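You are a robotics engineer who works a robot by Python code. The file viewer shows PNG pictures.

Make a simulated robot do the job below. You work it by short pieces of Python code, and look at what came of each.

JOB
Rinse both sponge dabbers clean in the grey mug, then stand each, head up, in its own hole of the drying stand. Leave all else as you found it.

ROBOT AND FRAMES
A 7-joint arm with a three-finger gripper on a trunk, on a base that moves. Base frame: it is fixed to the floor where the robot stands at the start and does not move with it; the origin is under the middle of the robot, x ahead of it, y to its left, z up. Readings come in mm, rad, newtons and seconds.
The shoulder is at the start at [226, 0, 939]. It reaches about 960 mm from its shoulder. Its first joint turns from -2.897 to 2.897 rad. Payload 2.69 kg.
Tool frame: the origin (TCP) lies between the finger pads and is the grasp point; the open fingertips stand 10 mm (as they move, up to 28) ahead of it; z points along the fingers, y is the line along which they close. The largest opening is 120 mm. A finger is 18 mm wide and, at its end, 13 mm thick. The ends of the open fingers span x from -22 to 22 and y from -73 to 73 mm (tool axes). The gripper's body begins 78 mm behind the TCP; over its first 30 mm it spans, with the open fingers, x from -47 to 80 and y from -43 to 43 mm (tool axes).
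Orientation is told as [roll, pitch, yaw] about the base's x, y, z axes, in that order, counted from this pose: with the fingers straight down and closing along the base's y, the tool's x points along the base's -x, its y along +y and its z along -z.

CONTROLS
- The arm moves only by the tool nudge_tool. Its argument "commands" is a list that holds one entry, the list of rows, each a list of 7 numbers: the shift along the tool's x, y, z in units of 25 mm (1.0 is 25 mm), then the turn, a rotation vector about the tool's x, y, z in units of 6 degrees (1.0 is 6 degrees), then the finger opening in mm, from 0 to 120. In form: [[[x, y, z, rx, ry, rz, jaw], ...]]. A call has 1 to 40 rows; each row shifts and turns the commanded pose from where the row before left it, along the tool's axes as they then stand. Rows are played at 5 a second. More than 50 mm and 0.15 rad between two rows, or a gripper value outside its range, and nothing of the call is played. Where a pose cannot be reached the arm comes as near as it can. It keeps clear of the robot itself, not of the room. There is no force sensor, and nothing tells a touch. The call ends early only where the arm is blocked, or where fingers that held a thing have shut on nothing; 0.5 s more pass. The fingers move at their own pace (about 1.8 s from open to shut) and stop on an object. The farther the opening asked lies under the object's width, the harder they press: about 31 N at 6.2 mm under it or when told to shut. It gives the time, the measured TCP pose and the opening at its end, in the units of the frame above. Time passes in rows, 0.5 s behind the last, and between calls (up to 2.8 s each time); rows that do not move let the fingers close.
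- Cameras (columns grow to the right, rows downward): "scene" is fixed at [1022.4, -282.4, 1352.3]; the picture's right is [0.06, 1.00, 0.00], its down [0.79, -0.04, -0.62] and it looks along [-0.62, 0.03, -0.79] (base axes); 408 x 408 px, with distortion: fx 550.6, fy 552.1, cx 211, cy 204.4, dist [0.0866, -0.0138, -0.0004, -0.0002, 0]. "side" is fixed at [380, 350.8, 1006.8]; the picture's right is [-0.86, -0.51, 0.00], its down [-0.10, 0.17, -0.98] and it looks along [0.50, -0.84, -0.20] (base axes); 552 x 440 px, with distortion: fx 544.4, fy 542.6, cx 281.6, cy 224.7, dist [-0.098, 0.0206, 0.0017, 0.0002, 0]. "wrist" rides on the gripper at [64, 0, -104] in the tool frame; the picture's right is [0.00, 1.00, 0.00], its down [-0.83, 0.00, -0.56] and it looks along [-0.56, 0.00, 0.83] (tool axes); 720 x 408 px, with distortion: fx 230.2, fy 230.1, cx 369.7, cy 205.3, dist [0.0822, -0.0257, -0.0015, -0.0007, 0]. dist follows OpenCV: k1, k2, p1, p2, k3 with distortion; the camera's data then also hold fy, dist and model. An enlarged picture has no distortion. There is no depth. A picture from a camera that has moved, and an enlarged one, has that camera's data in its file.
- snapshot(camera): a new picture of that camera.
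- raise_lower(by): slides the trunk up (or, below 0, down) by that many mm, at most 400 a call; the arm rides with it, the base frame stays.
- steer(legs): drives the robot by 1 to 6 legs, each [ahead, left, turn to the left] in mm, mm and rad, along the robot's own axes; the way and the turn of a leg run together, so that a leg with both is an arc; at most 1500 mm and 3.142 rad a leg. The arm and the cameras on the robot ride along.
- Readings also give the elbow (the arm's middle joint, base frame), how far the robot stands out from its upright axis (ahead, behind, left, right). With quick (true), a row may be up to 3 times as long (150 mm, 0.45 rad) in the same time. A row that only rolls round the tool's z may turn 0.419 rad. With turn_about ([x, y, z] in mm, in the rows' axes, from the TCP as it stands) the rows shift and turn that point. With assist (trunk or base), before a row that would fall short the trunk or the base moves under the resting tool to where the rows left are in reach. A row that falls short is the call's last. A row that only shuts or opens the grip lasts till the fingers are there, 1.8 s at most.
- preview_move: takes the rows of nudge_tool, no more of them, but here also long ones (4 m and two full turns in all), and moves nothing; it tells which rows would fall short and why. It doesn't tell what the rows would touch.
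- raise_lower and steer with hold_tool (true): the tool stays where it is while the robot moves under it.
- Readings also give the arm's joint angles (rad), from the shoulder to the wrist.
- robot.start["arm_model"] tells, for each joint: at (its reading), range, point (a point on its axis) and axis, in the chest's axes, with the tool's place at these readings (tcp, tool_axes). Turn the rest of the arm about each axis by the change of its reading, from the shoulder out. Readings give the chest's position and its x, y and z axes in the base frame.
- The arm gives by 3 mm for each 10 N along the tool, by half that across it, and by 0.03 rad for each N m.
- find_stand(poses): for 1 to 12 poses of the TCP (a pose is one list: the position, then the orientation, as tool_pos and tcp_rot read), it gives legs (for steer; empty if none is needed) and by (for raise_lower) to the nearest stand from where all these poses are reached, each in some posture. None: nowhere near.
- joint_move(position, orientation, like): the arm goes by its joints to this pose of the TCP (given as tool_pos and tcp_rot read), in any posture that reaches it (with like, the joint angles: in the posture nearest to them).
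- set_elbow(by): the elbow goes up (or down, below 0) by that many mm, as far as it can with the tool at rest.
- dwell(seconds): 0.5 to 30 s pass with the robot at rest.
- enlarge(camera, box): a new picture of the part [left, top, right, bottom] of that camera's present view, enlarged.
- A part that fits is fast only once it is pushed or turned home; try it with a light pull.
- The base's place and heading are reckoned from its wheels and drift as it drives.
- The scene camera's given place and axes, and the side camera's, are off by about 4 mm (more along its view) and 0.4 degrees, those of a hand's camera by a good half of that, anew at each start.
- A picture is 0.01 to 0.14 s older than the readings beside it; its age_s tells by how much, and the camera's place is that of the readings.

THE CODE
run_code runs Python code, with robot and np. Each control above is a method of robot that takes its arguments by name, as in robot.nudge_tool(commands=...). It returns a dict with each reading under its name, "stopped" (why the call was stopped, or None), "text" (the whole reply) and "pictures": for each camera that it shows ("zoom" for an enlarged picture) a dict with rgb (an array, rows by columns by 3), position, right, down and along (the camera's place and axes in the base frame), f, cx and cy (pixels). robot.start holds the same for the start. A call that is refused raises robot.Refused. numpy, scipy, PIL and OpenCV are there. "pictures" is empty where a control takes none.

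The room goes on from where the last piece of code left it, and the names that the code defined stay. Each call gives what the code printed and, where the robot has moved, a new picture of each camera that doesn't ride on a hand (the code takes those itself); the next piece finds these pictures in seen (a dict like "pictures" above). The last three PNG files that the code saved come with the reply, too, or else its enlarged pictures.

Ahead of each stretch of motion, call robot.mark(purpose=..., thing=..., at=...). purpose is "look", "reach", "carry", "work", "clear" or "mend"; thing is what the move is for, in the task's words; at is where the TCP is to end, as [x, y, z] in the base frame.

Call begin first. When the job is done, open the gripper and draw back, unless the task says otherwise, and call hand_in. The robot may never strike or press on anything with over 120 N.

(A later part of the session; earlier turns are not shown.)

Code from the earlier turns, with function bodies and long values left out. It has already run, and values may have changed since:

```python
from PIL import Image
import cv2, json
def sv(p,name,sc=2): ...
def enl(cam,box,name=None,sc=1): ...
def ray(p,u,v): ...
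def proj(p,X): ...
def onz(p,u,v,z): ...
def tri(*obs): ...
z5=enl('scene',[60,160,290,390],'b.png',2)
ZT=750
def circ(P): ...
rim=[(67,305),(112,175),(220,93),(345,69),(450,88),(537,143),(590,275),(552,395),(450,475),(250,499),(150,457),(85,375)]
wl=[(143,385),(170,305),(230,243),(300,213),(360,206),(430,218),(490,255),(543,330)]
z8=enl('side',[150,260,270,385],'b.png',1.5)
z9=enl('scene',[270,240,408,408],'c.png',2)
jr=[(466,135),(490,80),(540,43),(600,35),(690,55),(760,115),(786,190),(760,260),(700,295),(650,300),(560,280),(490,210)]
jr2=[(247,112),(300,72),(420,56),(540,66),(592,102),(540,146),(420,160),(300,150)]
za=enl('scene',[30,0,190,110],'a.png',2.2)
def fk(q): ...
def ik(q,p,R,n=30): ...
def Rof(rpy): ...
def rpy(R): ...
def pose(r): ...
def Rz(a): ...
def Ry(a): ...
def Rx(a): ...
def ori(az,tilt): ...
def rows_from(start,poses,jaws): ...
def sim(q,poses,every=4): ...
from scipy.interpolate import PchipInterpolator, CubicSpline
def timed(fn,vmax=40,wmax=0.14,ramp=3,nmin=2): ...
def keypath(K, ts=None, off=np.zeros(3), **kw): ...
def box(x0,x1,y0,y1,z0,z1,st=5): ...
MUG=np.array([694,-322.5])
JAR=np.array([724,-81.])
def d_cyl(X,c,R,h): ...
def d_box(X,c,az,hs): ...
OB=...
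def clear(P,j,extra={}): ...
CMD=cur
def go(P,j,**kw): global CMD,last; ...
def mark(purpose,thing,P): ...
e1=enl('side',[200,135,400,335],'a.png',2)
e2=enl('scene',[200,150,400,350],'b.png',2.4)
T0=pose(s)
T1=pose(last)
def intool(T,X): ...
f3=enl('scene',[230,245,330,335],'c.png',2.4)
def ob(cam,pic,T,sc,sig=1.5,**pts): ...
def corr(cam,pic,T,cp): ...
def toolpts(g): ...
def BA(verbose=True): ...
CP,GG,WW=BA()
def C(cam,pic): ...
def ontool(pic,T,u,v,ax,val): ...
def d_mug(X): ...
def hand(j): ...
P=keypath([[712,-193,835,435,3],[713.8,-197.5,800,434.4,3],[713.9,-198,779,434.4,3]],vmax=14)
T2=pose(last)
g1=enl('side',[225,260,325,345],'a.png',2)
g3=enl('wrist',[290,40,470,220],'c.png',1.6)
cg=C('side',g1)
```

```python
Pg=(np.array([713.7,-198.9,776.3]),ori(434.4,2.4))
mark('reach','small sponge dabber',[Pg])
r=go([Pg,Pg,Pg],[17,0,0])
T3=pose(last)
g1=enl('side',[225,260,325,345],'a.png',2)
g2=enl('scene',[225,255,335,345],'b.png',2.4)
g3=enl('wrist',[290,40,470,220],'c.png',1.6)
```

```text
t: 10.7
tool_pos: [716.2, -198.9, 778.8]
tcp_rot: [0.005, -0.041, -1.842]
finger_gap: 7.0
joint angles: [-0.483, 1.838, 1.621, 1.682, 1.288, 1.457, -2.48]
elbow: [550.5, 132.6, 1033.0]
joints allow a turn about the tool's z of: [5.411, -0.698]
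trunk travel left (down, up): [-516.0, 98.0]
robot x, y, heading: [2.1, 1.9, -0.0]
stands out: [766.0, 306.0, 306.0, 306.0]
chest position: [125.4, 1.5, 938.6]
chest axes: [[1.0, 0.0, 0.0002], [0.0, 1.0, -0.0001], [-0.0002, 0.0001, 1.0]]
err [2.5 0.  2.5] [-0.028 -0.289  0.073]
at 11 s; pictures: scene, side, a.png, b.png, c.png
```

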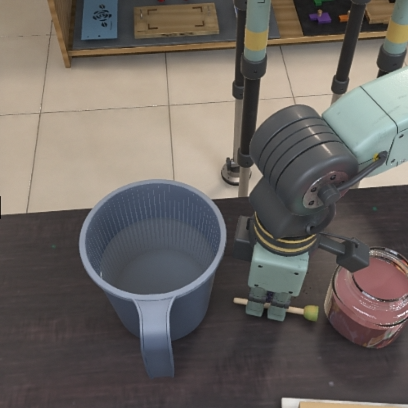

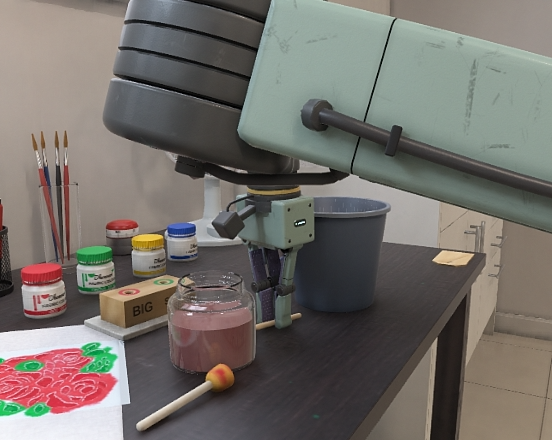

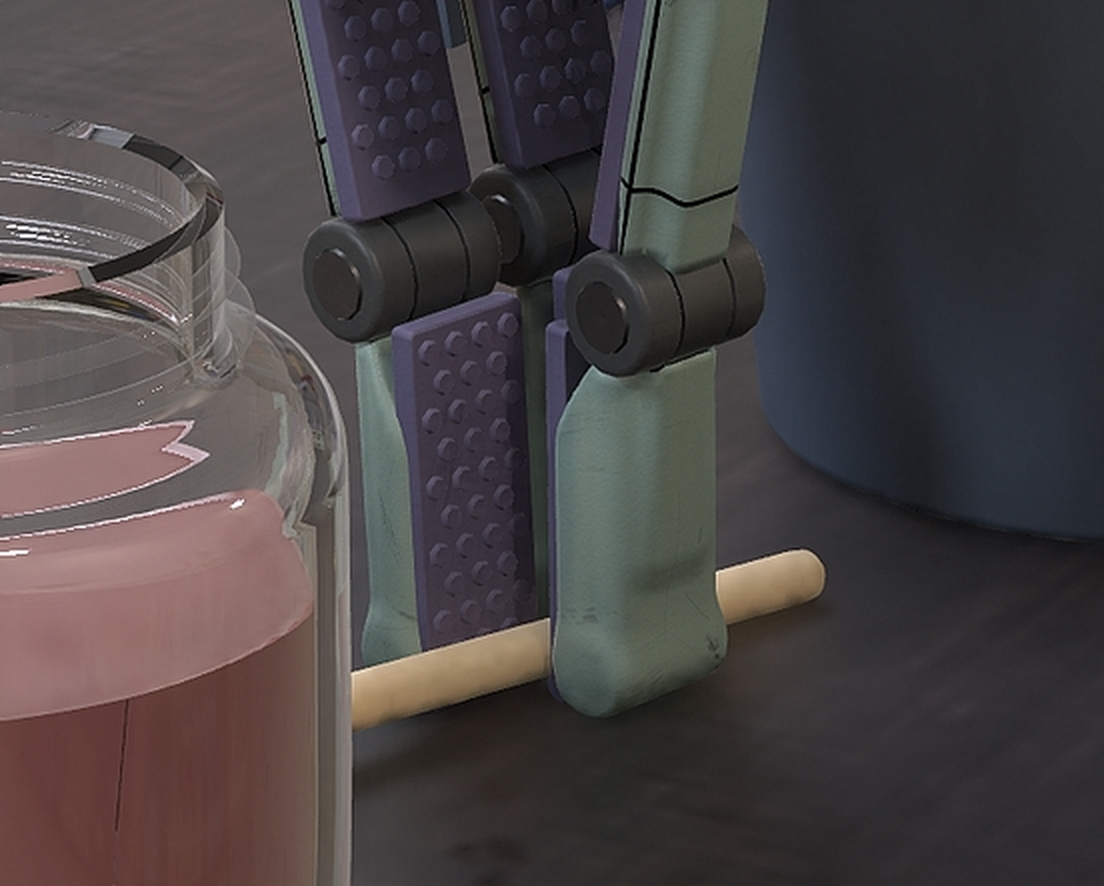

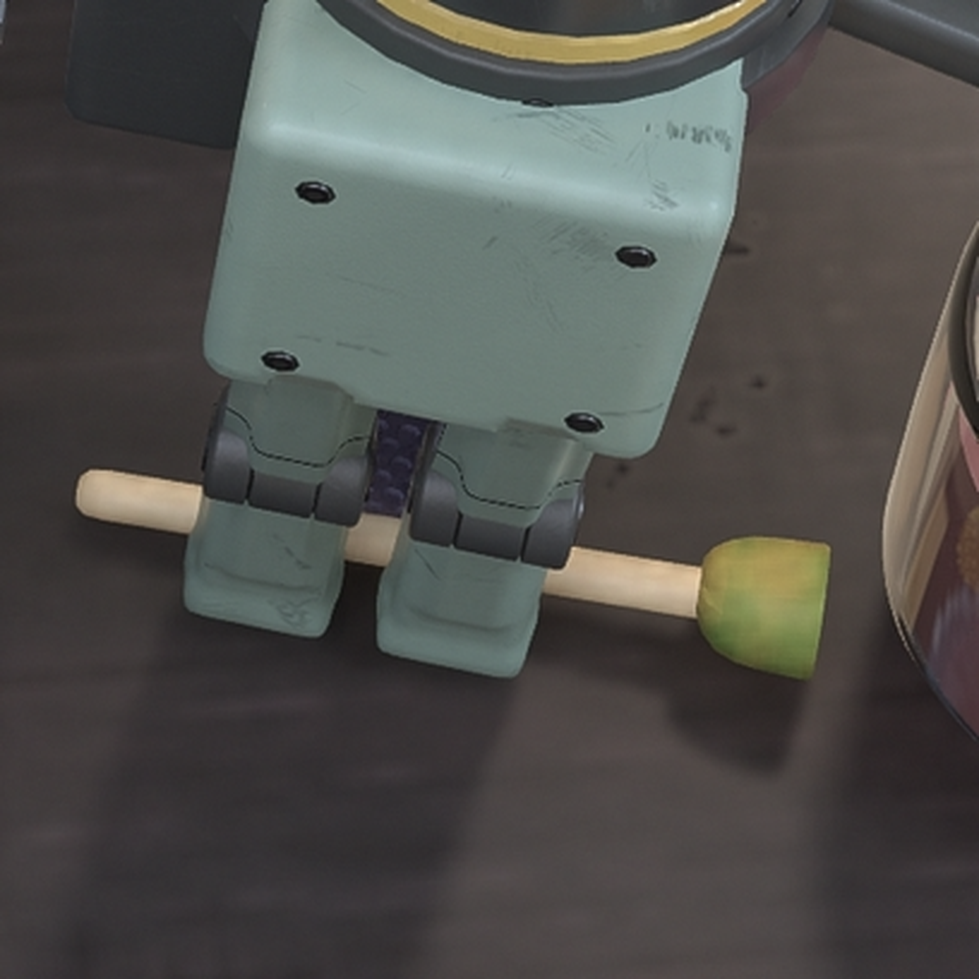

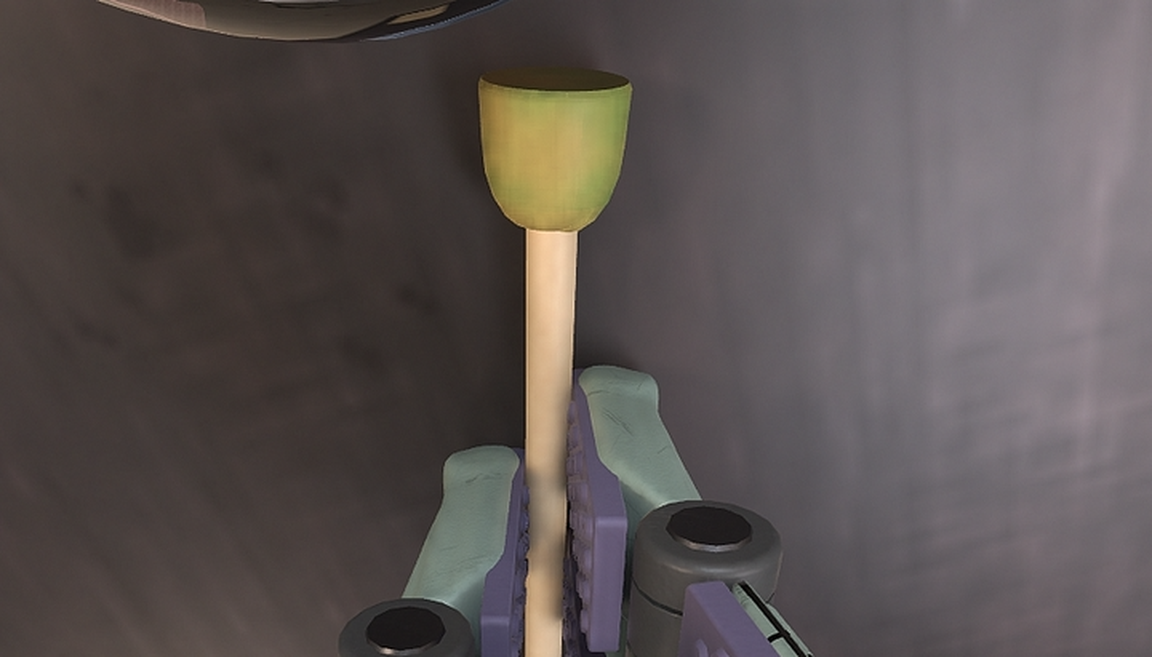

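```python
before_small=g3
def dab(end,tip,rh,rr,hl):
    end=np.array(end,float);tip=np.array(tip,float);L=np.linalg.norm(tip-end);d=(tip-end)/L;a=np.cross(d,[0,1,0]);a/=np.linalg.norm(a);b=np.cross(d,a)
    def rings(S,Rr): return np.array([end+d*s_+r_*(a*np.cos(t)+b*np.sin(t)) for s_,r_ in zip(S,Rr) for t in np.linspace(0,2*np.pi,16,endpoint=False)])
    return dict(handle=rings(np.linspace(0,L-hl,12),[rh]*12),head=rings(L-hl+hl*np.array([0,.12,.3,.6,1]),rr*np.array([.35,.65,.85,.95,1])))
DS=dab([-40,0,27],[60,0,17],3.4,9.5,17)
H=hand(7)
for phi in (42,46,50,54):
    R=ori(435,phi)
    lo=(H['f2']@R.T)[:,2].min();hz=(DS['head']@R.T)[:,2]
    z=832-lo
    print('phi',phi,'tcp z',round(z,1),'head z',(z+hz.min()).round(1),(z+hz.max()).round(1))
    fw=-Rz(75)[:,0];sw=Rz(75)[:,1]
    for f in (-25,-20,-15,-10,-5,0,5,10):
        print('  ',f,[clear([(np.r_[MUG,z]+fw*f+sw*s_,R)],7,DS)['mug'][:2] for s_ in (-20,-10,0,10,20)])
```

```text
phi 42 tcp z 866.8 head z 806.3 827.8
   -25 [(-1.1, 'k2'), (-1.0, 'k2'), (-1.1, 'head'), (-1.1, 'p2'), (-1.1, 'p2')]
   -20 [(-1.2, 'k2'), (-1.2, 'p2'), (-1.1, 'p2'), (-0.4, 'p2'), (-1.2, 'head')]
   -15 [(-0.8, 'k2'), (-0.3, 'p2'), (-0.1, 'p2'), (0.0, 'p2'), (0.0, 'p1')]
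   -10 [(-0.7, 'p2'), (-1.0, 'p2'), (0.0, 'p2'), (2.8, 'p2'), (-1.2, 'p1')]
   -5 [(-0.8, 'p2'), (-0.6, 'p2'), (2.7, 'p2'), (6.1, 'p2'), (0.0, 'p1')]
   0 [(-0.9, 'p2'), (0.8, 'p2'), (5.3, 'p2'), (9.4, 'p1'), (2.6, 'p1')]
   5 [(-0.7, 'p2'), (3.2, 'p2'), (8.7, 'p2'), (11.4, 'handle'), (4.3, 'p1')]
   10 [(0.0, 'p2'), (5.9, 'p2'), (7.4, 'handle'), (6.5, 'handle'), (3.9, 'handle')]
phi 46 tcp z 866.6 head z 804.4 826.0
   -25 [(-1.1, 'head'), (-0.9, 'p2'), (-1.2, 'p1'), (-1.1, 'p1'), (-1.1, 'head')]
   -20 [(-1.2, 'k2'), (-1.2, 'p2'), (-1.1, 'p2'), (-1.1, 'p2'), (-1.1, 'p2')]
   -15 [(-1.2, 'k2'), (-1.1, 'p2'), (-0.9, 'p2'), (-0.5, 'p2'), (-1.0, 'p1')]
   -10 [(-1.2, 'p2'), (-0.7, 'p2'), (-0.3, 'p2'), (0.0, 'p2'), (-0.4, 'p1')]
   -5 [(-1.0, 'p2'), (-0.8, 'p2'), (0.0, 'p2'), (2.5, 'p2'), (-1.0, 'p1')]
   0 [(-1.2, 'p2'), (-0.5, 'p2'), (2.4, 'p2'), (5.7, 'p2'), (0.0, 'p1')]
   5 [(-1.0, 'p2'), (0.7, 'p2'), (4.9, 'p2'), (8.7, 'p2'), (2.5, 'p1')]
   10 [(-0.8, 'p2'), (2.9, 'p2'), (8.0, 'p2'), (7.3, 'handle'), (4.6, 'handle')]
phi 50 tcp z 866.2 head z 802.5 824.2
   -25 [(-0.5, 'p2'), (-1.0, 'p1'), (-1.1, 'p2'), (-1.0, 'p2'), (-1.2, 'k1')]
   -20 [(-0.6, 'k2'), (-0.9, 'p2'), (-1.1, 'p2'), (-1.2, 'p2'), (-1.1, 'p2')]
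   -15 [(-1.2, 'p2'), (-1.2, 'p2'), (-1.2, 'p2'), (-1.1, 'p2'), (-1.1, 'p2')]
   -10 [(-1.0, 'p2'), (-1.1, 'p2'), (-0.9, 'p2'), (-0.3, 'p2'), (-0.9, 'p1')]
   -5 [(-1.0, 'p2'), (-0.3, 'p2'), (-0.2, 'p2'), (-0.2, 'p2'), (-0.4, 'p1')]
   0 [(-1.0, 'p2'), (-1.0, 'p2'), (-0.2, 'p2'), (1.4, 'p2'), (-1.1, 'p1')]
   5 [(-1.2, 'p2'), (-0.6, 'p2'), (1.4, 'p2'), (4.8, 'p2'), (0.3, 'p1')]
   10 [(-0.8, 'p2'), (0.4, 'p2'), (4.0, 'p2'), (7.2, 'p2'), (2.2, 'p1')]
phi 54 tcp z 865.7 head z 800.8 822.4
   -25 [(-1.2, 'p1'), (-1.2, 'k2'), (-1.1, 'p1'), (-1.2, 'p1'), (-1.1, 'p2')]
   -20 [(-1.2, 'p2'), (-0.8, 'p1'), (-1.2, 'p2'), (-1.1, 'p1'), (-1.2, 'p2')]
   -15 [(-1.1, 'k2'), (-0.6, 'p2'), (-1.1, 'p2'), (-1.2, 'p2'), (-1.2, 'p1')]
   -10 [(-1.0, 'k2'), (-1.2, 'p2'), (-1.0, 'p2'), (-1.1, 'p1'), (-0.9, 'p1')]
   -5 [(-1.1, 'p2'), (-0.9, 'p2'), (-1.1, 'p2'), (-1.1, 'p2'), (-1.2, 'p2')]
   0 [(-1.1, 'p2'), (-1.2, 'p2'), (-1.0, 'p2'), (-0.9, 'p2'), (-0.3, 'p1')]
   5 [(-1.2, 'p2'), (-1.0, 'p2'), (-0.6, 'p2'), (0.0, 'p2'), (-1.0, 'p1')]
   10 [(-1.1, 'p2'), (-1.0, 'p2'), (0.0, 'p2'), (2.3, 'piv'), (0.0, 'p1')]
at 11 s; pictures: none, as the robot has not moved
```

```python
_hand=hand
def hand(j):
    H=_hand(j);ky=j/2+13.3
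    for n,sg,w in (('p2',1,22),('p1',-1,9.5)):
        B=box(-w,w,-8,7,-84,-30,3.5);t=(B[:,2]+84)/61;B[:,1]=sg*(B[:,1]+30+(ky-30)*t);H[n]=B
    return H
H=hand(7);ALL=np.vstack(list(H.values())+list(DS.values()))
for phi in (30,35,40):
    R=ori(435,phi);X=ALL@R.T
    lo=(H['f2']@R.T)[:,2].min();hz=(DS['head']@R.T)[:,2]
    z=829-hz.max()
    print('phi',phi,'tcp z',round(z,1),'finger low',(z+lo).round(1))
    ss=np.arange(-25,36,5);print('     ',*[f'{a:4d}' for a in ss])
    for f in range(-15,26,5):
        print(f'{f:5d}',*[f'{d_mug(X+np.r_[MUG,z]+fw*f+sw*a).min():4.0f}' for a in ss])
```

```text
phi 30 tcp z 861.5 finger low 827.1
       -25  -20  -15  -10   -5    0    5   10   15   20   25   30   35
  -15   -1   -1   -1   -1   -1   -0   -1   -1   -1   -1   -1   -1   -1
  -10   -1   -0    2    3    4    5    4    3    2   -0   -1   -1   -1
   -5   -0    2    5    8    9   10    9    8    6    4    1   -1   -1
    0    1    5    8   11   14   15   14   13   11    8    5    2   -1
    5    4    7    9   10   11   11   11   10    9    7    5    2   -0
   10    0    2    4    5    6    6    6    5    4    2    0   -1   -1
   15   -1   -1   -1    0    1    1    1    0   -1   -1   -1   -1   -1
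   20   -1   -1   -0   -1   -1   -1   -1   -1   -0   -1   -1   -1   -1
   25   -1   -1   -1   -1   -1   -1   -1   -1   -1   -1   -1   -1   -1
phi 35 tcp z 864.5 finger low 829.7
       -25  -20  -15  -10   -5    0    5   10   15   20   25   30   35
  -15   -1   -1   -0    0    2    3    3    2    0   -1   -1   -1   -1
  -10   -1   -1    0    2    4    7    8    7    5    3    0   -1   -1
   -5   -1    0    3    5    8   10   12   11    9    7    4    1   -1
    0    0    3    6    9   11   13   15   15   14   11    8    5    1
    5    3    6    9   10   11   11   11   10    9    7    5    3    0
   10    1    3    4    5    6    6    6    5    4    3    1   -1   -1
   15   -1   -1   -1    1    1    1    1    1   -1   -1   -1   -1   -1
   20   -1   -1   -1   -1   -1   -1   -1   -1   -1   -1   -1   -1   -1
   25   -1   -1   -1   -1   -1   -1   -1   -1   -1   -1   -1   -1   -1
phi 40 tcp z 867.1 finger low 832.2
       -25  -20  -15  -10   -5    0    5   10   15   20   25   30   35
  -15   -1   -1   -1   -1    0    1    2    3    4    2   -1   -1   -1
  -10   -1   -1   -0    1    2    4    5    7    8    6    3    0   -1
   -5   -1   -0    1    3    5    7    9   10   11    8    5    2   -1
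    0   -0    1    4    6    8   10   12   14   14   11    7    4    0
    5    1    4    6    9   11   12   12   11   10    8    6    4    1
   10    2    4    5    6    7    7    7    6    5    4    2   -1   -1
   15   -1   -1    0    1    2    2    2    1    0   -1   -1   -1   -1
   20   -1   -1   -1   -1   -1   -1   -1   -1   -1   -1   -1   -1   -1
   25   -1   -1   -1   -1   -1   -1   -1   -1   -1   -1   -1   -1   -1
at 11 s; pictures: none, as the robot has not moved
```

```python
c0=np.r_[MUG,865]+fw*1+sw*6
P=keypath([[713.7,-198.9,776.3,434.4,2.4],[715,-192,840,434.4,5],[713,-200,915,435,14],[707,-262,945,435,27],[*c0[:2]+[0,2],920,435,35],[*c0,435,37]],vmax=30)
print(len(P),clear(P,7,DS));sim(np.array(last['joint angles']),P)
assert clear(P,7,DS)['mug'][0]>5
mark('carry','small sponge dabber to the grey mug',P)
r=go(P,0)
T4=pose(last)
g1=enl('side',[220,130,420,330],'a.png',2)
g2=enl('scene',[70,150,270,350],'b.png',2.4)
g3=enl('wrist',[290,40,470,220],'c.png',1.6)
```

```text
14 {'mug': (5.5, 'handle', 5), 'mughandle': (40.9, 'p2', 13), 'jar': (3.8, 'head', 2), 'table': (4.0, 'head', 0), 'stand': (96.2, 'k2', 0), 'pots': (232.4, 'cam', 0)}
0 [-0.486  1.844  1.613  1.683  1.277  1.466 -2.479] elb [ 549.  132. 1034.] wr [ 717. -188. 1018.] 
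4 [-0.537  1.916  1.443  1.596  1.114  1.565 -2.411] elb [ 533.  144. 1065.] wr [ 724. -159. 1117.] 
8 [-0.469  1.842  1.31   1.501  0.976  1.454 -2.44 ] elb [ 548.  127. 1044.] wr [ 733. -166. 1149.] 
12 [-0.458  1.691  1.377  1.618  1.045  1.242 -2.464] elb [561. 128. 989.] wr [ 726. -186. 1060.] 
13 [-0.46   1.682  1.386  1.625  1.053  1.233 -2.462] elb [561. 129. 985.] wr [ 726. -186. 1053.] 
t: 13.8
tool_pos: [689.9, -323.5, 864.7]
tcp_rot: [-0.004, -0.648, -1.825]
finger_gap: 7.0
joint angles: [-0.463, 1.674, 1.381, 1.627, 1.059, 1.236, -2.468]
elbow: [558.4, 126.5, 983.2]
joints allow a turn about the tool's z of: [5.585, -0.873]
trunk travel left (down, up): [-516.0, 98.0]
robot x, y, heading: [2.1, 1.9, -0.0]
stands out: [781.0, 306.0, 306.0, 360.0]
chest position: [125.6, 1.5, 939.3]
chest axes: [[1.0, 0.0, -0.0001], [0.0, 1.0, 0.0], [0.0001, 0.0, 1.0]]
err [ 0.454 -1.087 -0.3  ] [-0.077  0.209  0.297]
at 14 s; pictures: scene, side, a.png, b.png, c.png
```

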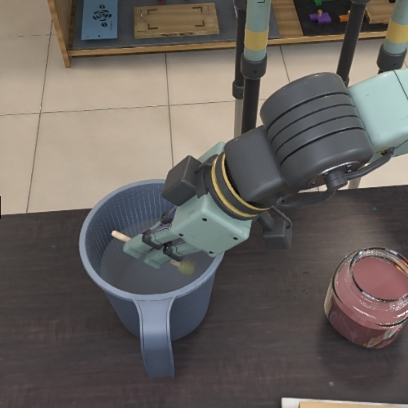

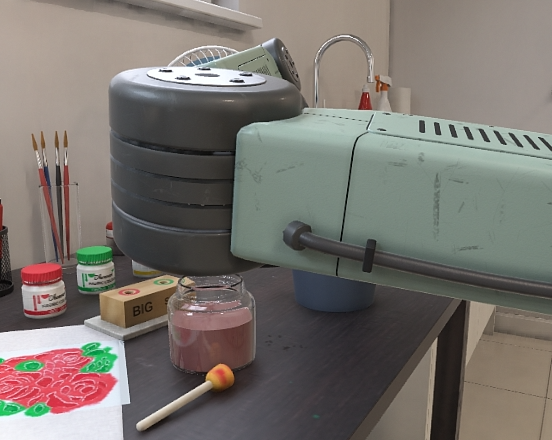

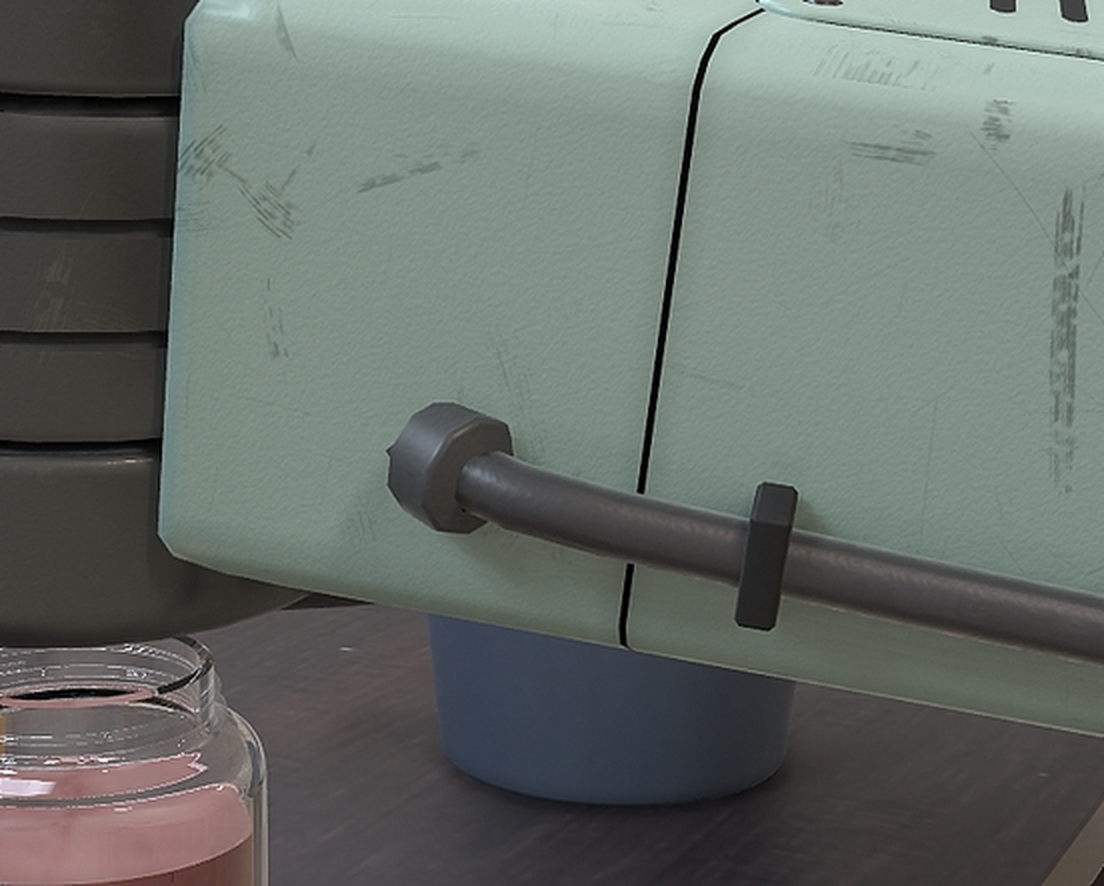

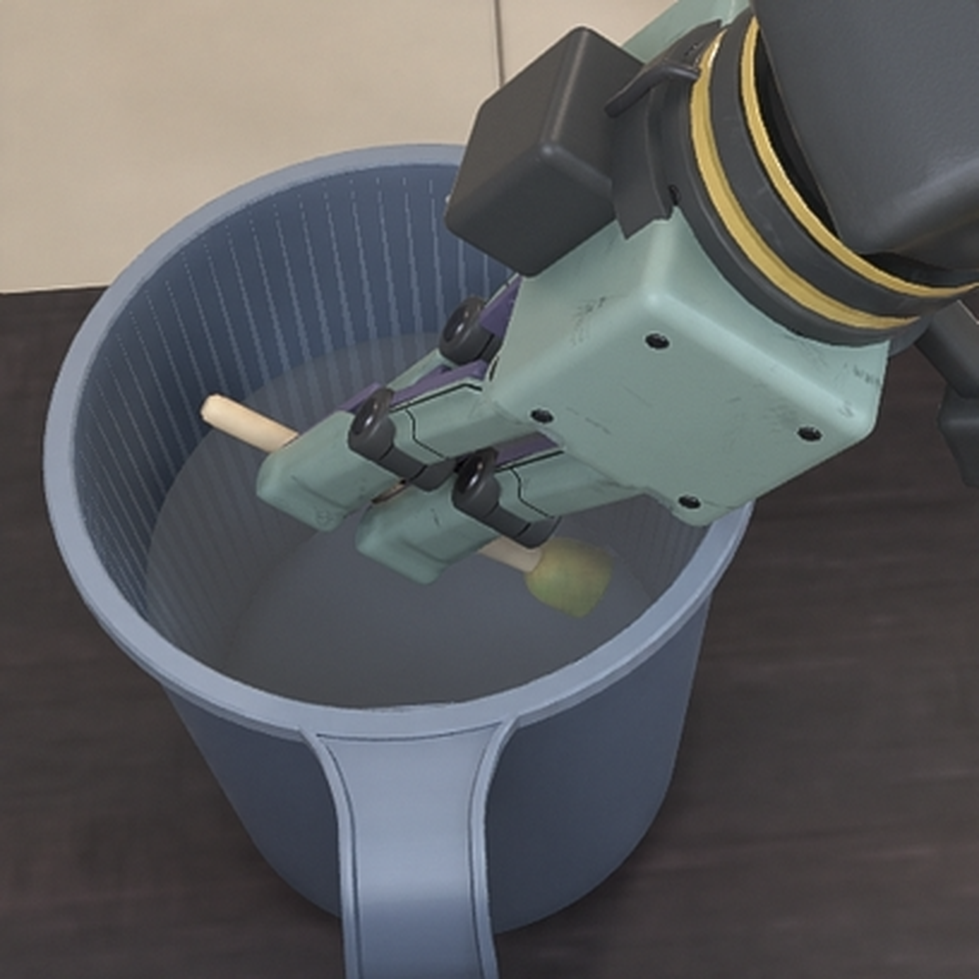

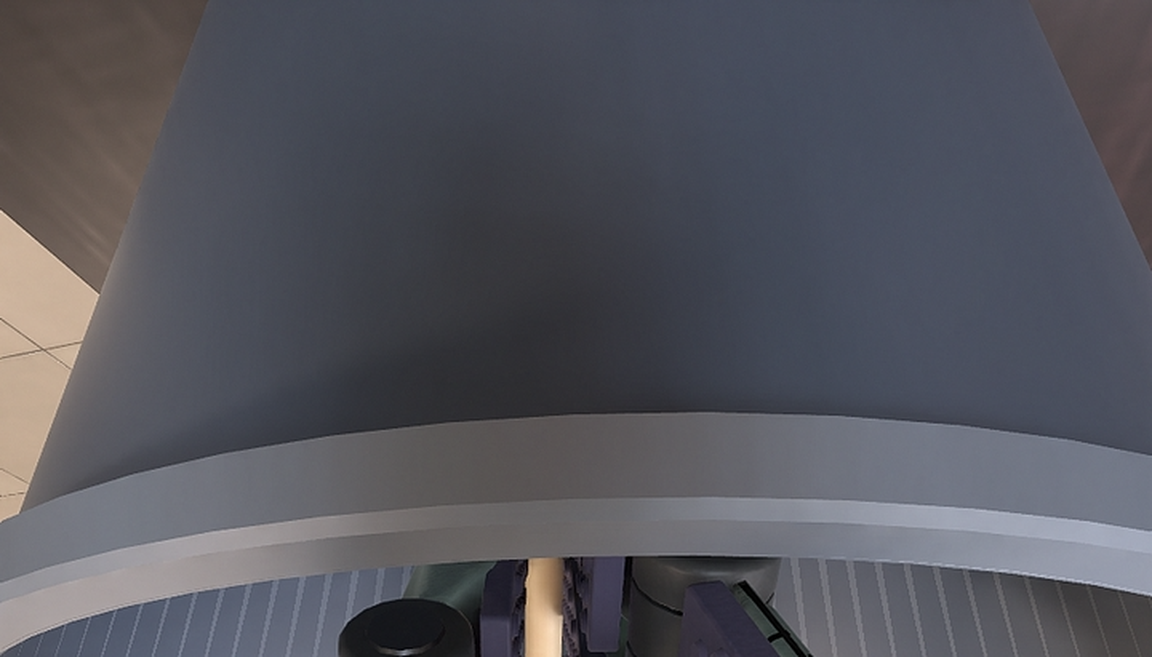

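```python
h0=enl('scene',[150,235,218,303],'a.png',2)
def swish(c,R,sw,n,amp=12):
    P=[]
    for k in range(n): P+=[(c+sw*amp*a,R) for a in (1,0,-1,0)]
    return P
P=swish(c0-sw*1,ori(435,37),sw,6)
print(clear(P[:4],7,DS))
mark('work','rinse small sponge dabber in the grey mug',P)
r=go(P,0)
h1=enl('scene',[150,235,218,303],'b.png',2)
```

```text
{'mug': (9.4, 'p2', 2), 'mughandle': (28.2, 'p2', 2), 'jar': (96.2, 'cam', 0), 'table': (57.2, 'head', 3), 'stand': (137.6, 'cam', 2), 'pots': (257.3, 'wrist', 2)}
t: 19.0
tool_pos: [690.3, -320.7, 865.9]
tcp_rot: [0.006, -0.644, -1.834]
finger_gap: 7.0
joint angles: [-0.468, 1.679, 1.384, 1.628, 1.056, 1.234, -2.457]
elbow: [560.5, 133.2, 984.7]
joints allow a turn about the tool's z of: [5.585, -0.873]
trunk travel left (down, up): [-516.0, 98.0]
robot x, y, heading: [2.1, 1.9, -0.0]
stands out: [781.0, 306.0, 306.0, 357.0]
chest position: [125.7, 0.3, 940.5]
chest axes: [[1.0, 0.0, 0.0001], [0.0, 1.0, -0.0001], [-0.0001, 0.0001, 1.0]]
err [-0.112  1.972  0.9  ] [ 0.027 -0.292  0.126]
at 19 s; pictures: scene, side, a.png, b.png
```

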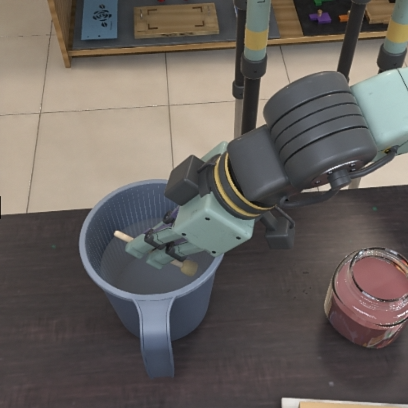

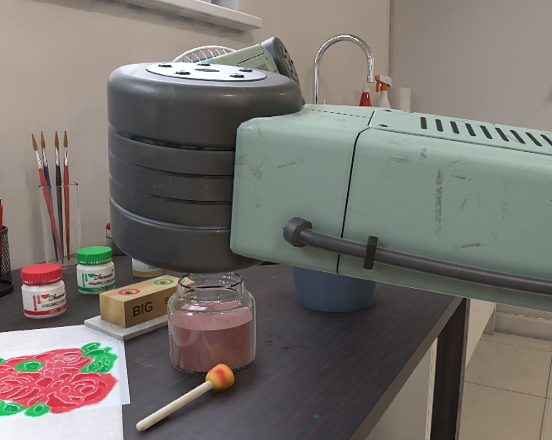

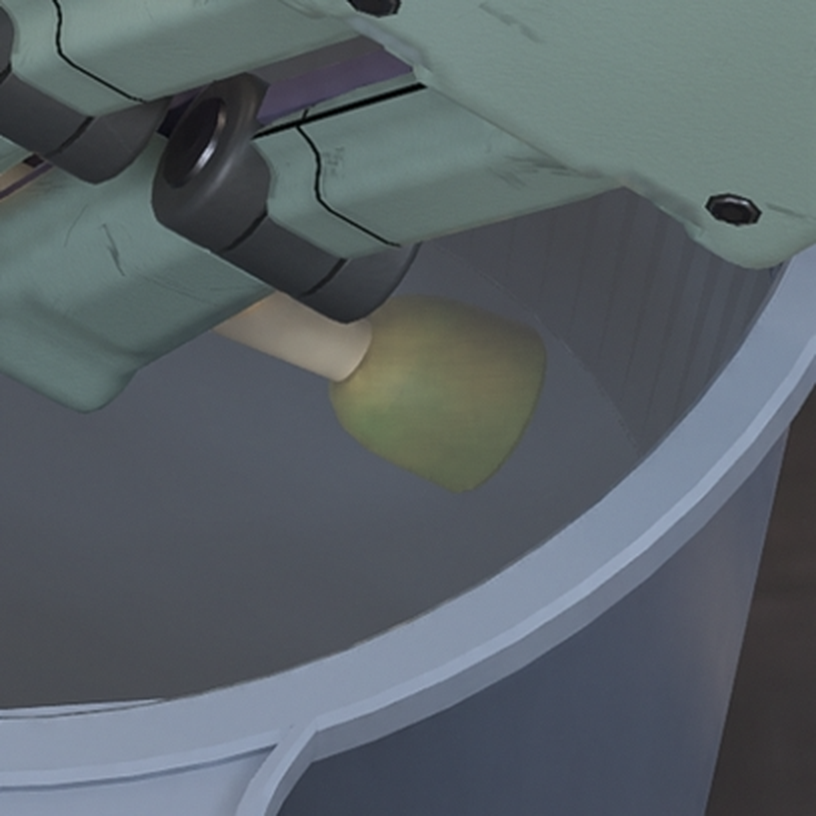

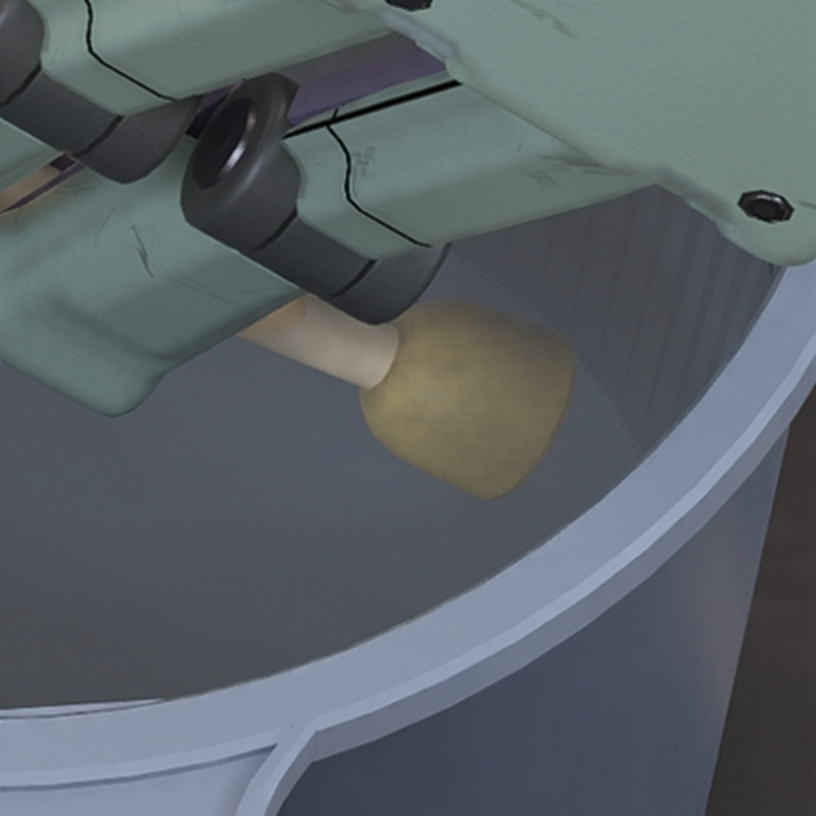

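```python
P=swish(c0-sw*1+fw*1+[0,0,-1],ori(435,37),sw,5)
mark('work','rinse small sponge dabber in the grey mug',P)
r=go(P,0)
h2=enl('scene',[150,235,218,303],'b.png',2)
def chroma(ims,box,name,lo=-.03,hi=.08):
    out=[]
    for h in ims:
        a=cv2.GaussianBlur(np.array(h['rgb'],np.float32),(0,0),2)[box[1]:box[3],box[0]:box[2]]
        v=(a[...,0]-a[...,1])/(a[...,0]+a[...,1])
        m=(a[...,1]-a[...,2])/(a[...,1]+a[...,2])>0.13
        print(np.percentile(v[m],[2,25,50,75,98]),m.sum())
        out.append(np.vstack([a.astype(np.uint8),cv2.applyColorMap(np.clip((v-lo)/(hi-lo)*255,0,255).astype(np.uint8),cv2.COLORMAP_JET)[...,::-1]]))
    im=Image.fromarray(np.hstack(out));im.resize((im.width*2,im.height*2)).save(name)
chroma([h0,h1,h2],[140,120,310,270],'a.png')
```

```text
t: 23.5
tool_pos: [690.9, -322.7, 862.3]
tcp_rot: [0.004, -0.644, -1.834]
finger_gap: 7.0
joint angles: [-0.463, 1.672, 1.382, 1.625, 1.063, 1.236, -2.459]
elbow: [559.6, 128.1, 979.2]
joints allow a turn about the tool's z of: [5.585, -0.873]
trunk travel left (down, up): [-516.0, 98.0]
robot x, y, heading: [2.1, 1.9, -0.0]
stands out: [782.0, 306.0, 306.0, 359.0]
chest position: [125.9, -0.2, 939.1]
chest axes: [[1.0, 0.0, -0.0001], [0.0, 1.0, 0.0], [0.0001, 0.0, 1.0]]
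err [ 0.747  0.938 -1.7  ] [ 0.051 -0.203  0.057]
[-0.061 -0.04  -0.011  0.01   0.026] 1401
[0.035 0.038 0.039 0.042 0.047] 659
[0.035 0.038 0.039 0.041 0.045] 693
at 23 s; pictures: scene, side, b.png, a.png
```

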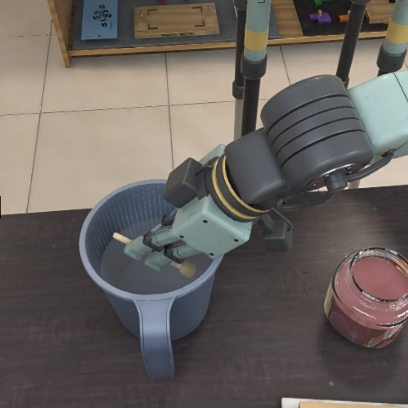

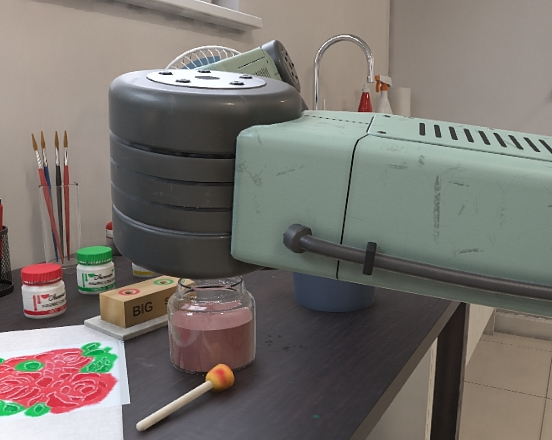

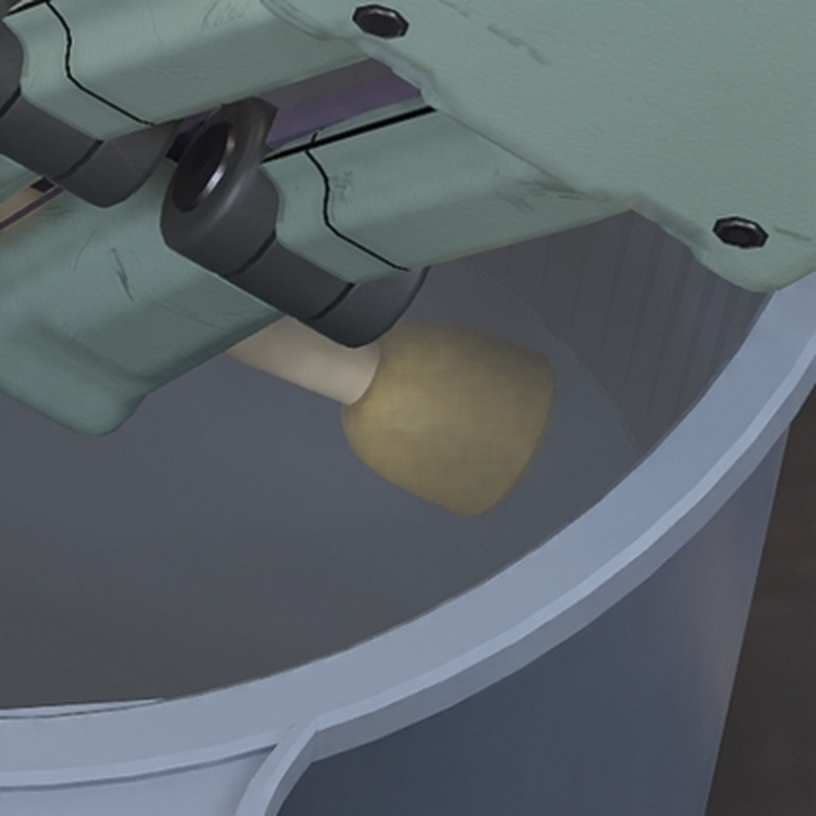

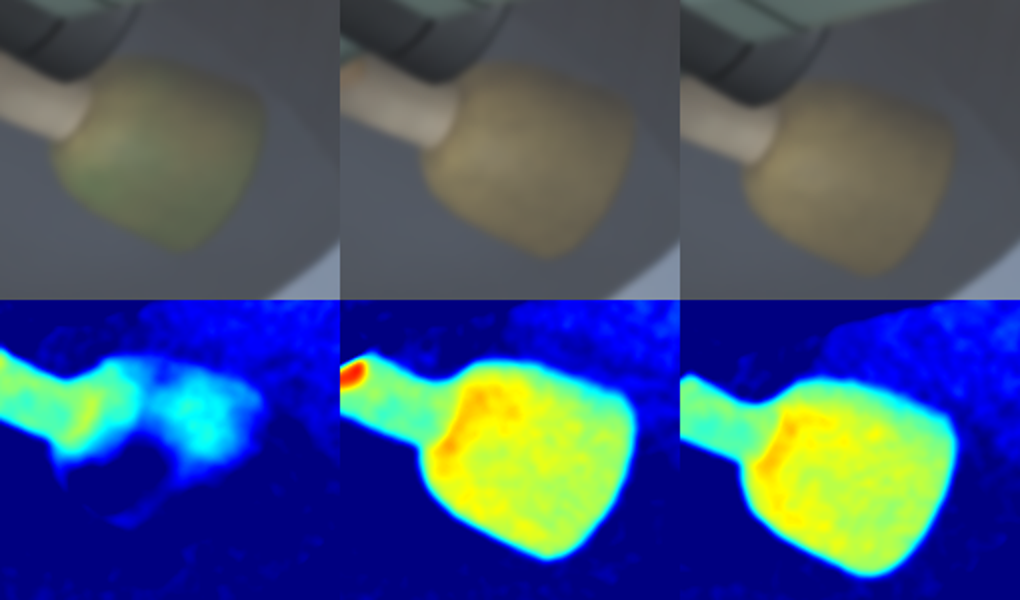

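```python
qw=np.array(last['joint angles']);Tw=pose(last)
w1=enl('scene',[228,40,408,220],'b.png',2.4)
P=keypath([[*CMD[0],435,37],[*c0[:2],905,435,36],[*c0[:2],955,435,33]],vmax=25)
print(len(P),clear(P,7,DS));assert clear(P,7,DS)['mug'][0]>10
mark('carry','small sponge dabber out of the grey mug',P)
r=go(P,0)
T5=pose(last)
g3=enl('wrist',[290,40,470,220],'c.png',1.6)
g2=enl('scene',[90,130,230,270],'a.png',2.4)
```

```text
7 {'mug': (14.9, 'handle', 0), 'mughandle': (40.7, 'p2', 0), 'jar': (99.7, 'cam', 0), 'table': (61.0, 'head', 0), 'stand': (148.3, 'cam', 0), 'pots': (269.1, 'wrist', 0)}
t: 25.3
tool_pos: [690.5, -322.9, 955.6]
tcp_rot: [-0.001, -0.581, -1.83]
finger_gap: 7.0
joint angles: [-0.4, 1.84, 1.299, 1.487, 0.96, 1.393, -2.492]
elbow: [555.9, 102.5, 1042.1]
joints allow a turn about the tool's z of: [5.585, -0.698]
trunk travel left (down, up): [-516.0, 98.0]
robot x, y, heading: [2.1, 1.9, -0.0]
stands out: [777.0, 306.0, 306.0, 359.0]
chest position: [125.9, -0.1, 939.1]
chest axes: [[1.0, 0.0, 0.0001], [0.0, 1.0, -0.0001], [-0.0001, 0.0001, 1.0]]
err [ 1.054 -0.487  0.6  ] [-0.267  0.121  0.117]
at 25 s; pictures: scene, side, b.png, c.png, a.png
```

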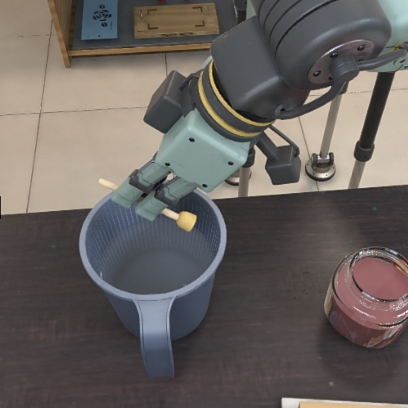

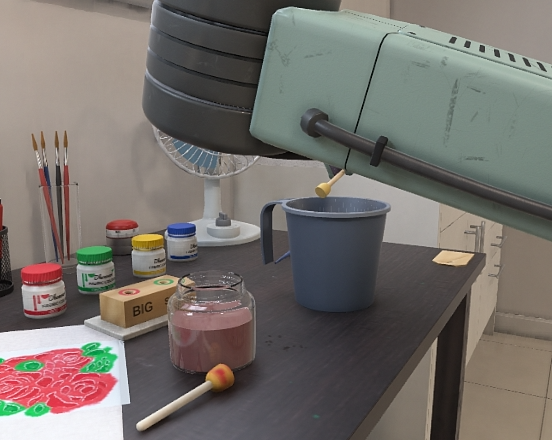

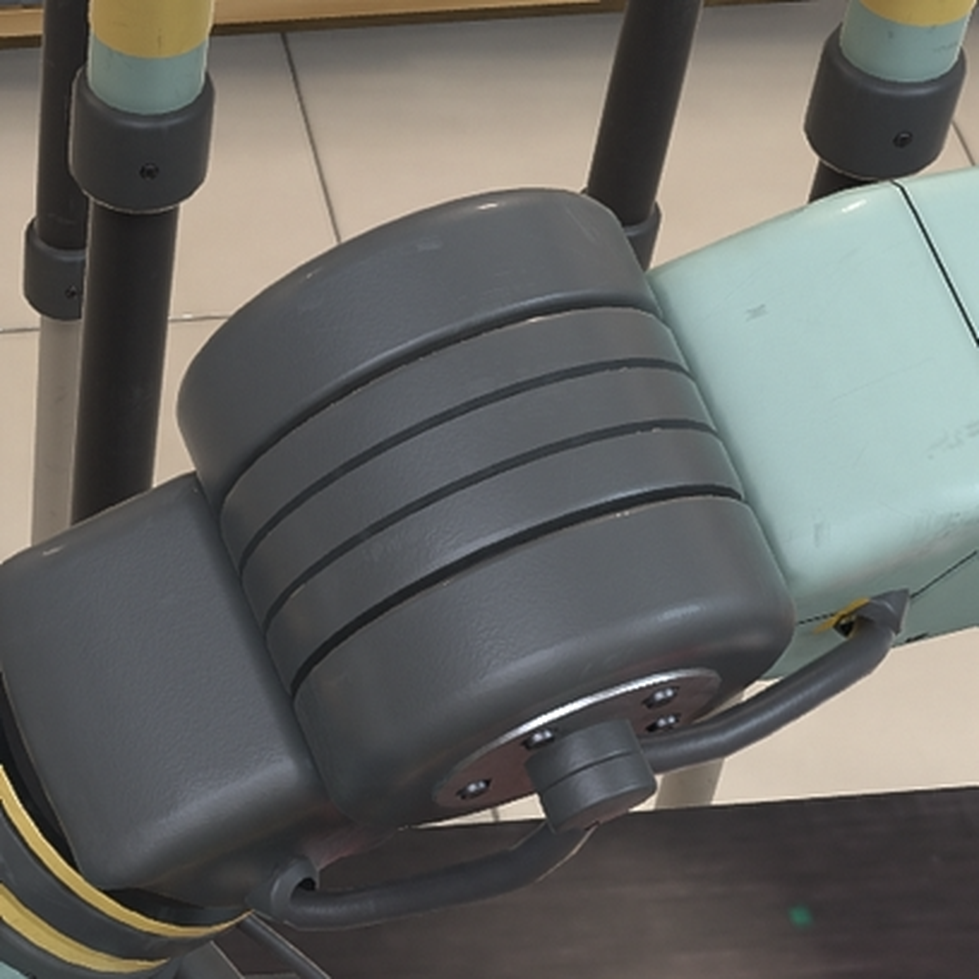

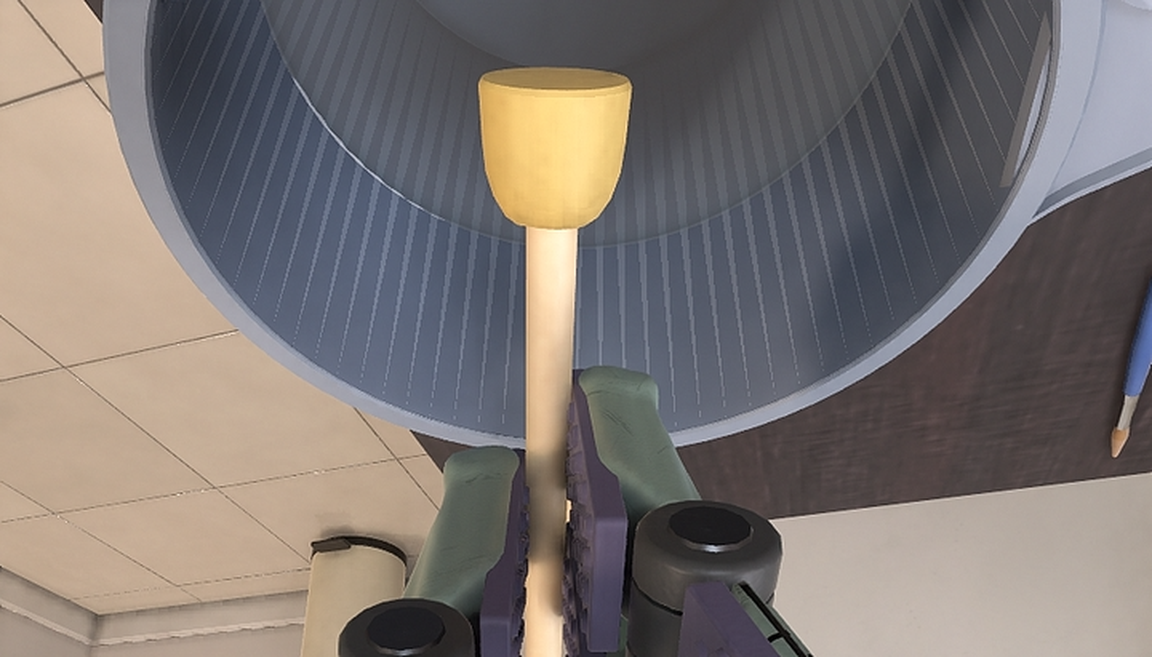

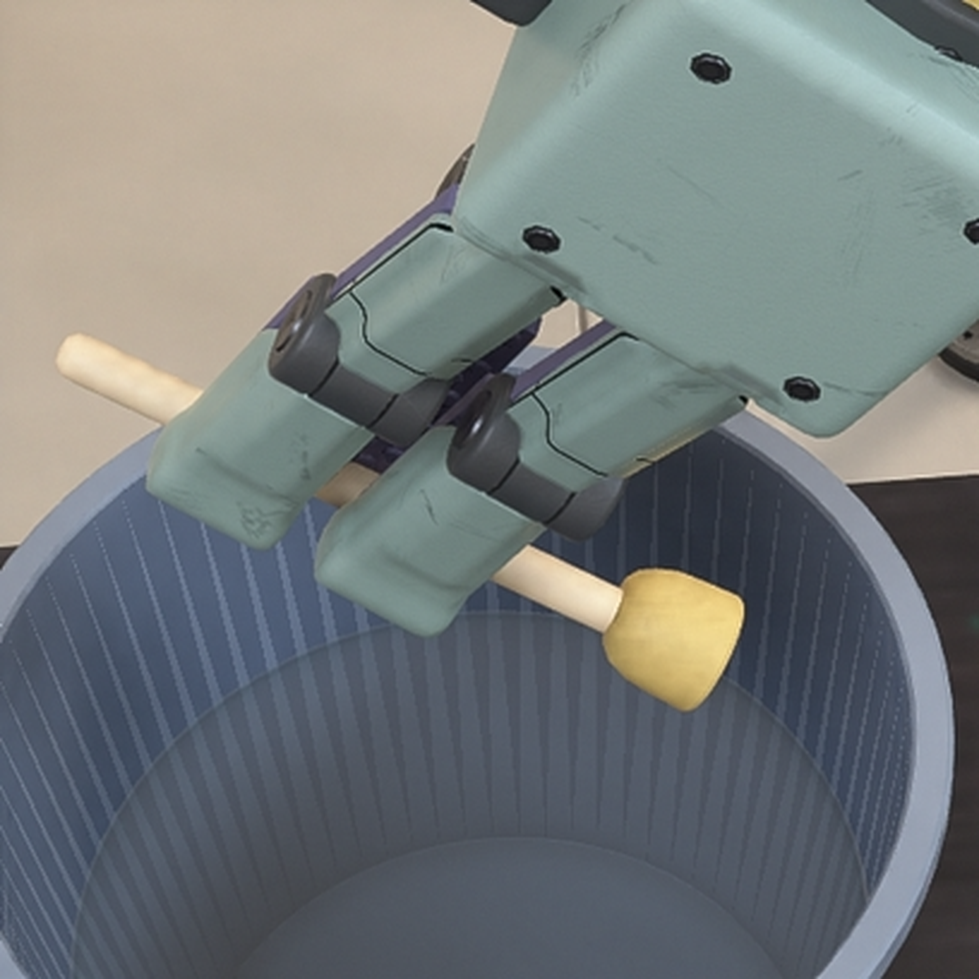

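```python
cs=C('scene',g2)
print('end',ontool(cs,T5,60/2.4,350/2.4,1,0),'neck',ontool(cs,T5,610/2.4,608/2.4,1,0))
def zroll(z,roll):
    # roll 0: tool x up
    z=np.array(z,float);z/=np.linalg.norm(z);x=np.array([0,0,1.])-z*z[2];x/=np.linalg.norm(x)
    return np.stack([x,np.cross(z,x),z],1)@Rz(roll)
def ori2(zaz,pitch,roll): return zroll([np.cos(np.radians(zaz))*np.cos(np.radians(pitch)),np.sin(np.radians(zaz))*np.cos(np.radians(pitch)),-np.sin(np.radians(pitch))],roll)
def keypath2(K,off=np.zeros(3),**kw):
    K=np.array(K,float);d=np.diff(K,axis=0);ts=np.r_[0,np.cumsum(np.maximum(np.linalg.norm(d[:,:3],axis=1)/40,np.linalg.norm(d[:,3:6],axis=1)/8))];ts/=ts[-1]
    f=PchipInterpolator(ts,K)
    def fn(t):
        k=f(t);R=ori2(*k[3:6]);return k[:3]-R@off,R
    return timed(fn,**kw)
print(np.abs(ori2(255,57,-180)-ori(435,33)).max(),np.abs(ori2(275,6,0)-ori(275,-84)).max())
chest=np.array(last['chest position']);qn=np.array(last['joint angles'])
for name,K in dict(
 even=[[*CMD[0],255,57,-180],[850,-160,900,272,12,-15],[867,-134,845,275,5.7,0]],
 ).items():
    P=keypath2(K);print(name,len(P),clear(P,7,DS));q=sim(qn,P,3)
```

```text
end [-39.955   0.     25.741] neck [43.513  0.    17.888]
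1.1102230246251565e-16 3.469446951953614e-16
even 25 {'mug': (12.0, 'head', 4), 'mughandle': (21.9, 'head', 5), 'jar': (46.5, 'body', 23), 'table': (52.5, 'handle', 24), 'stand': (9.8, 'handle', 24), 'pots': (71.2, 'body', 24)}
0 [-0.403  1.833  1.295  1.493  0.967  1.393 -2.459] elb [ 557.  104. 1042.] wr [ 724. -197. 1152.] 
3 [-0.412  1.751  1.235  1.464  1.012  1.416 -2.09 ] elb [ 562.  111. 1015.] wr [ 743. -175. 1143.] 
6 [-0.435  1.647  1.16   1.439  1.059  1.43  -1.633] elb [564. 121. 980.] wr [ 765. -141. 1127.] 
9 [-0.464  1.536  1.083  1.419  1.098  1.431 -1.168] elb [562. 134. 943.] wr [ 786. -101. 1104.] 
12 [-0.495  1.419  1.004  1.4    1.13   1.422 -0.695] elb [556. 144. 903.] wr [ 804.  -56. 1074.] 
15 [-0.521  1.301  0.923  1.374  1.152  1.407 -0.214] elb [546. 151. 864.] wr [ 819.  -10. 1037.] 
18 [-0.536  1.186  0.838  1.333  1.163  1.39   0.278] elb [534. 152. 826.] wr [832.  34. 993.] 
21 [-0.535  1.079  0.747  1.27   1.158  1.376  0.785] elb [522. 147. 792.] wr [843.  74. 942.] 
24 [-0.537  0.965  0.702  1.209  1.155  1.369  1.142] elb [505. 140. 756.] wr [847.  99. 868.]
at 25 s; pictures: none, as the robot has not moved
```

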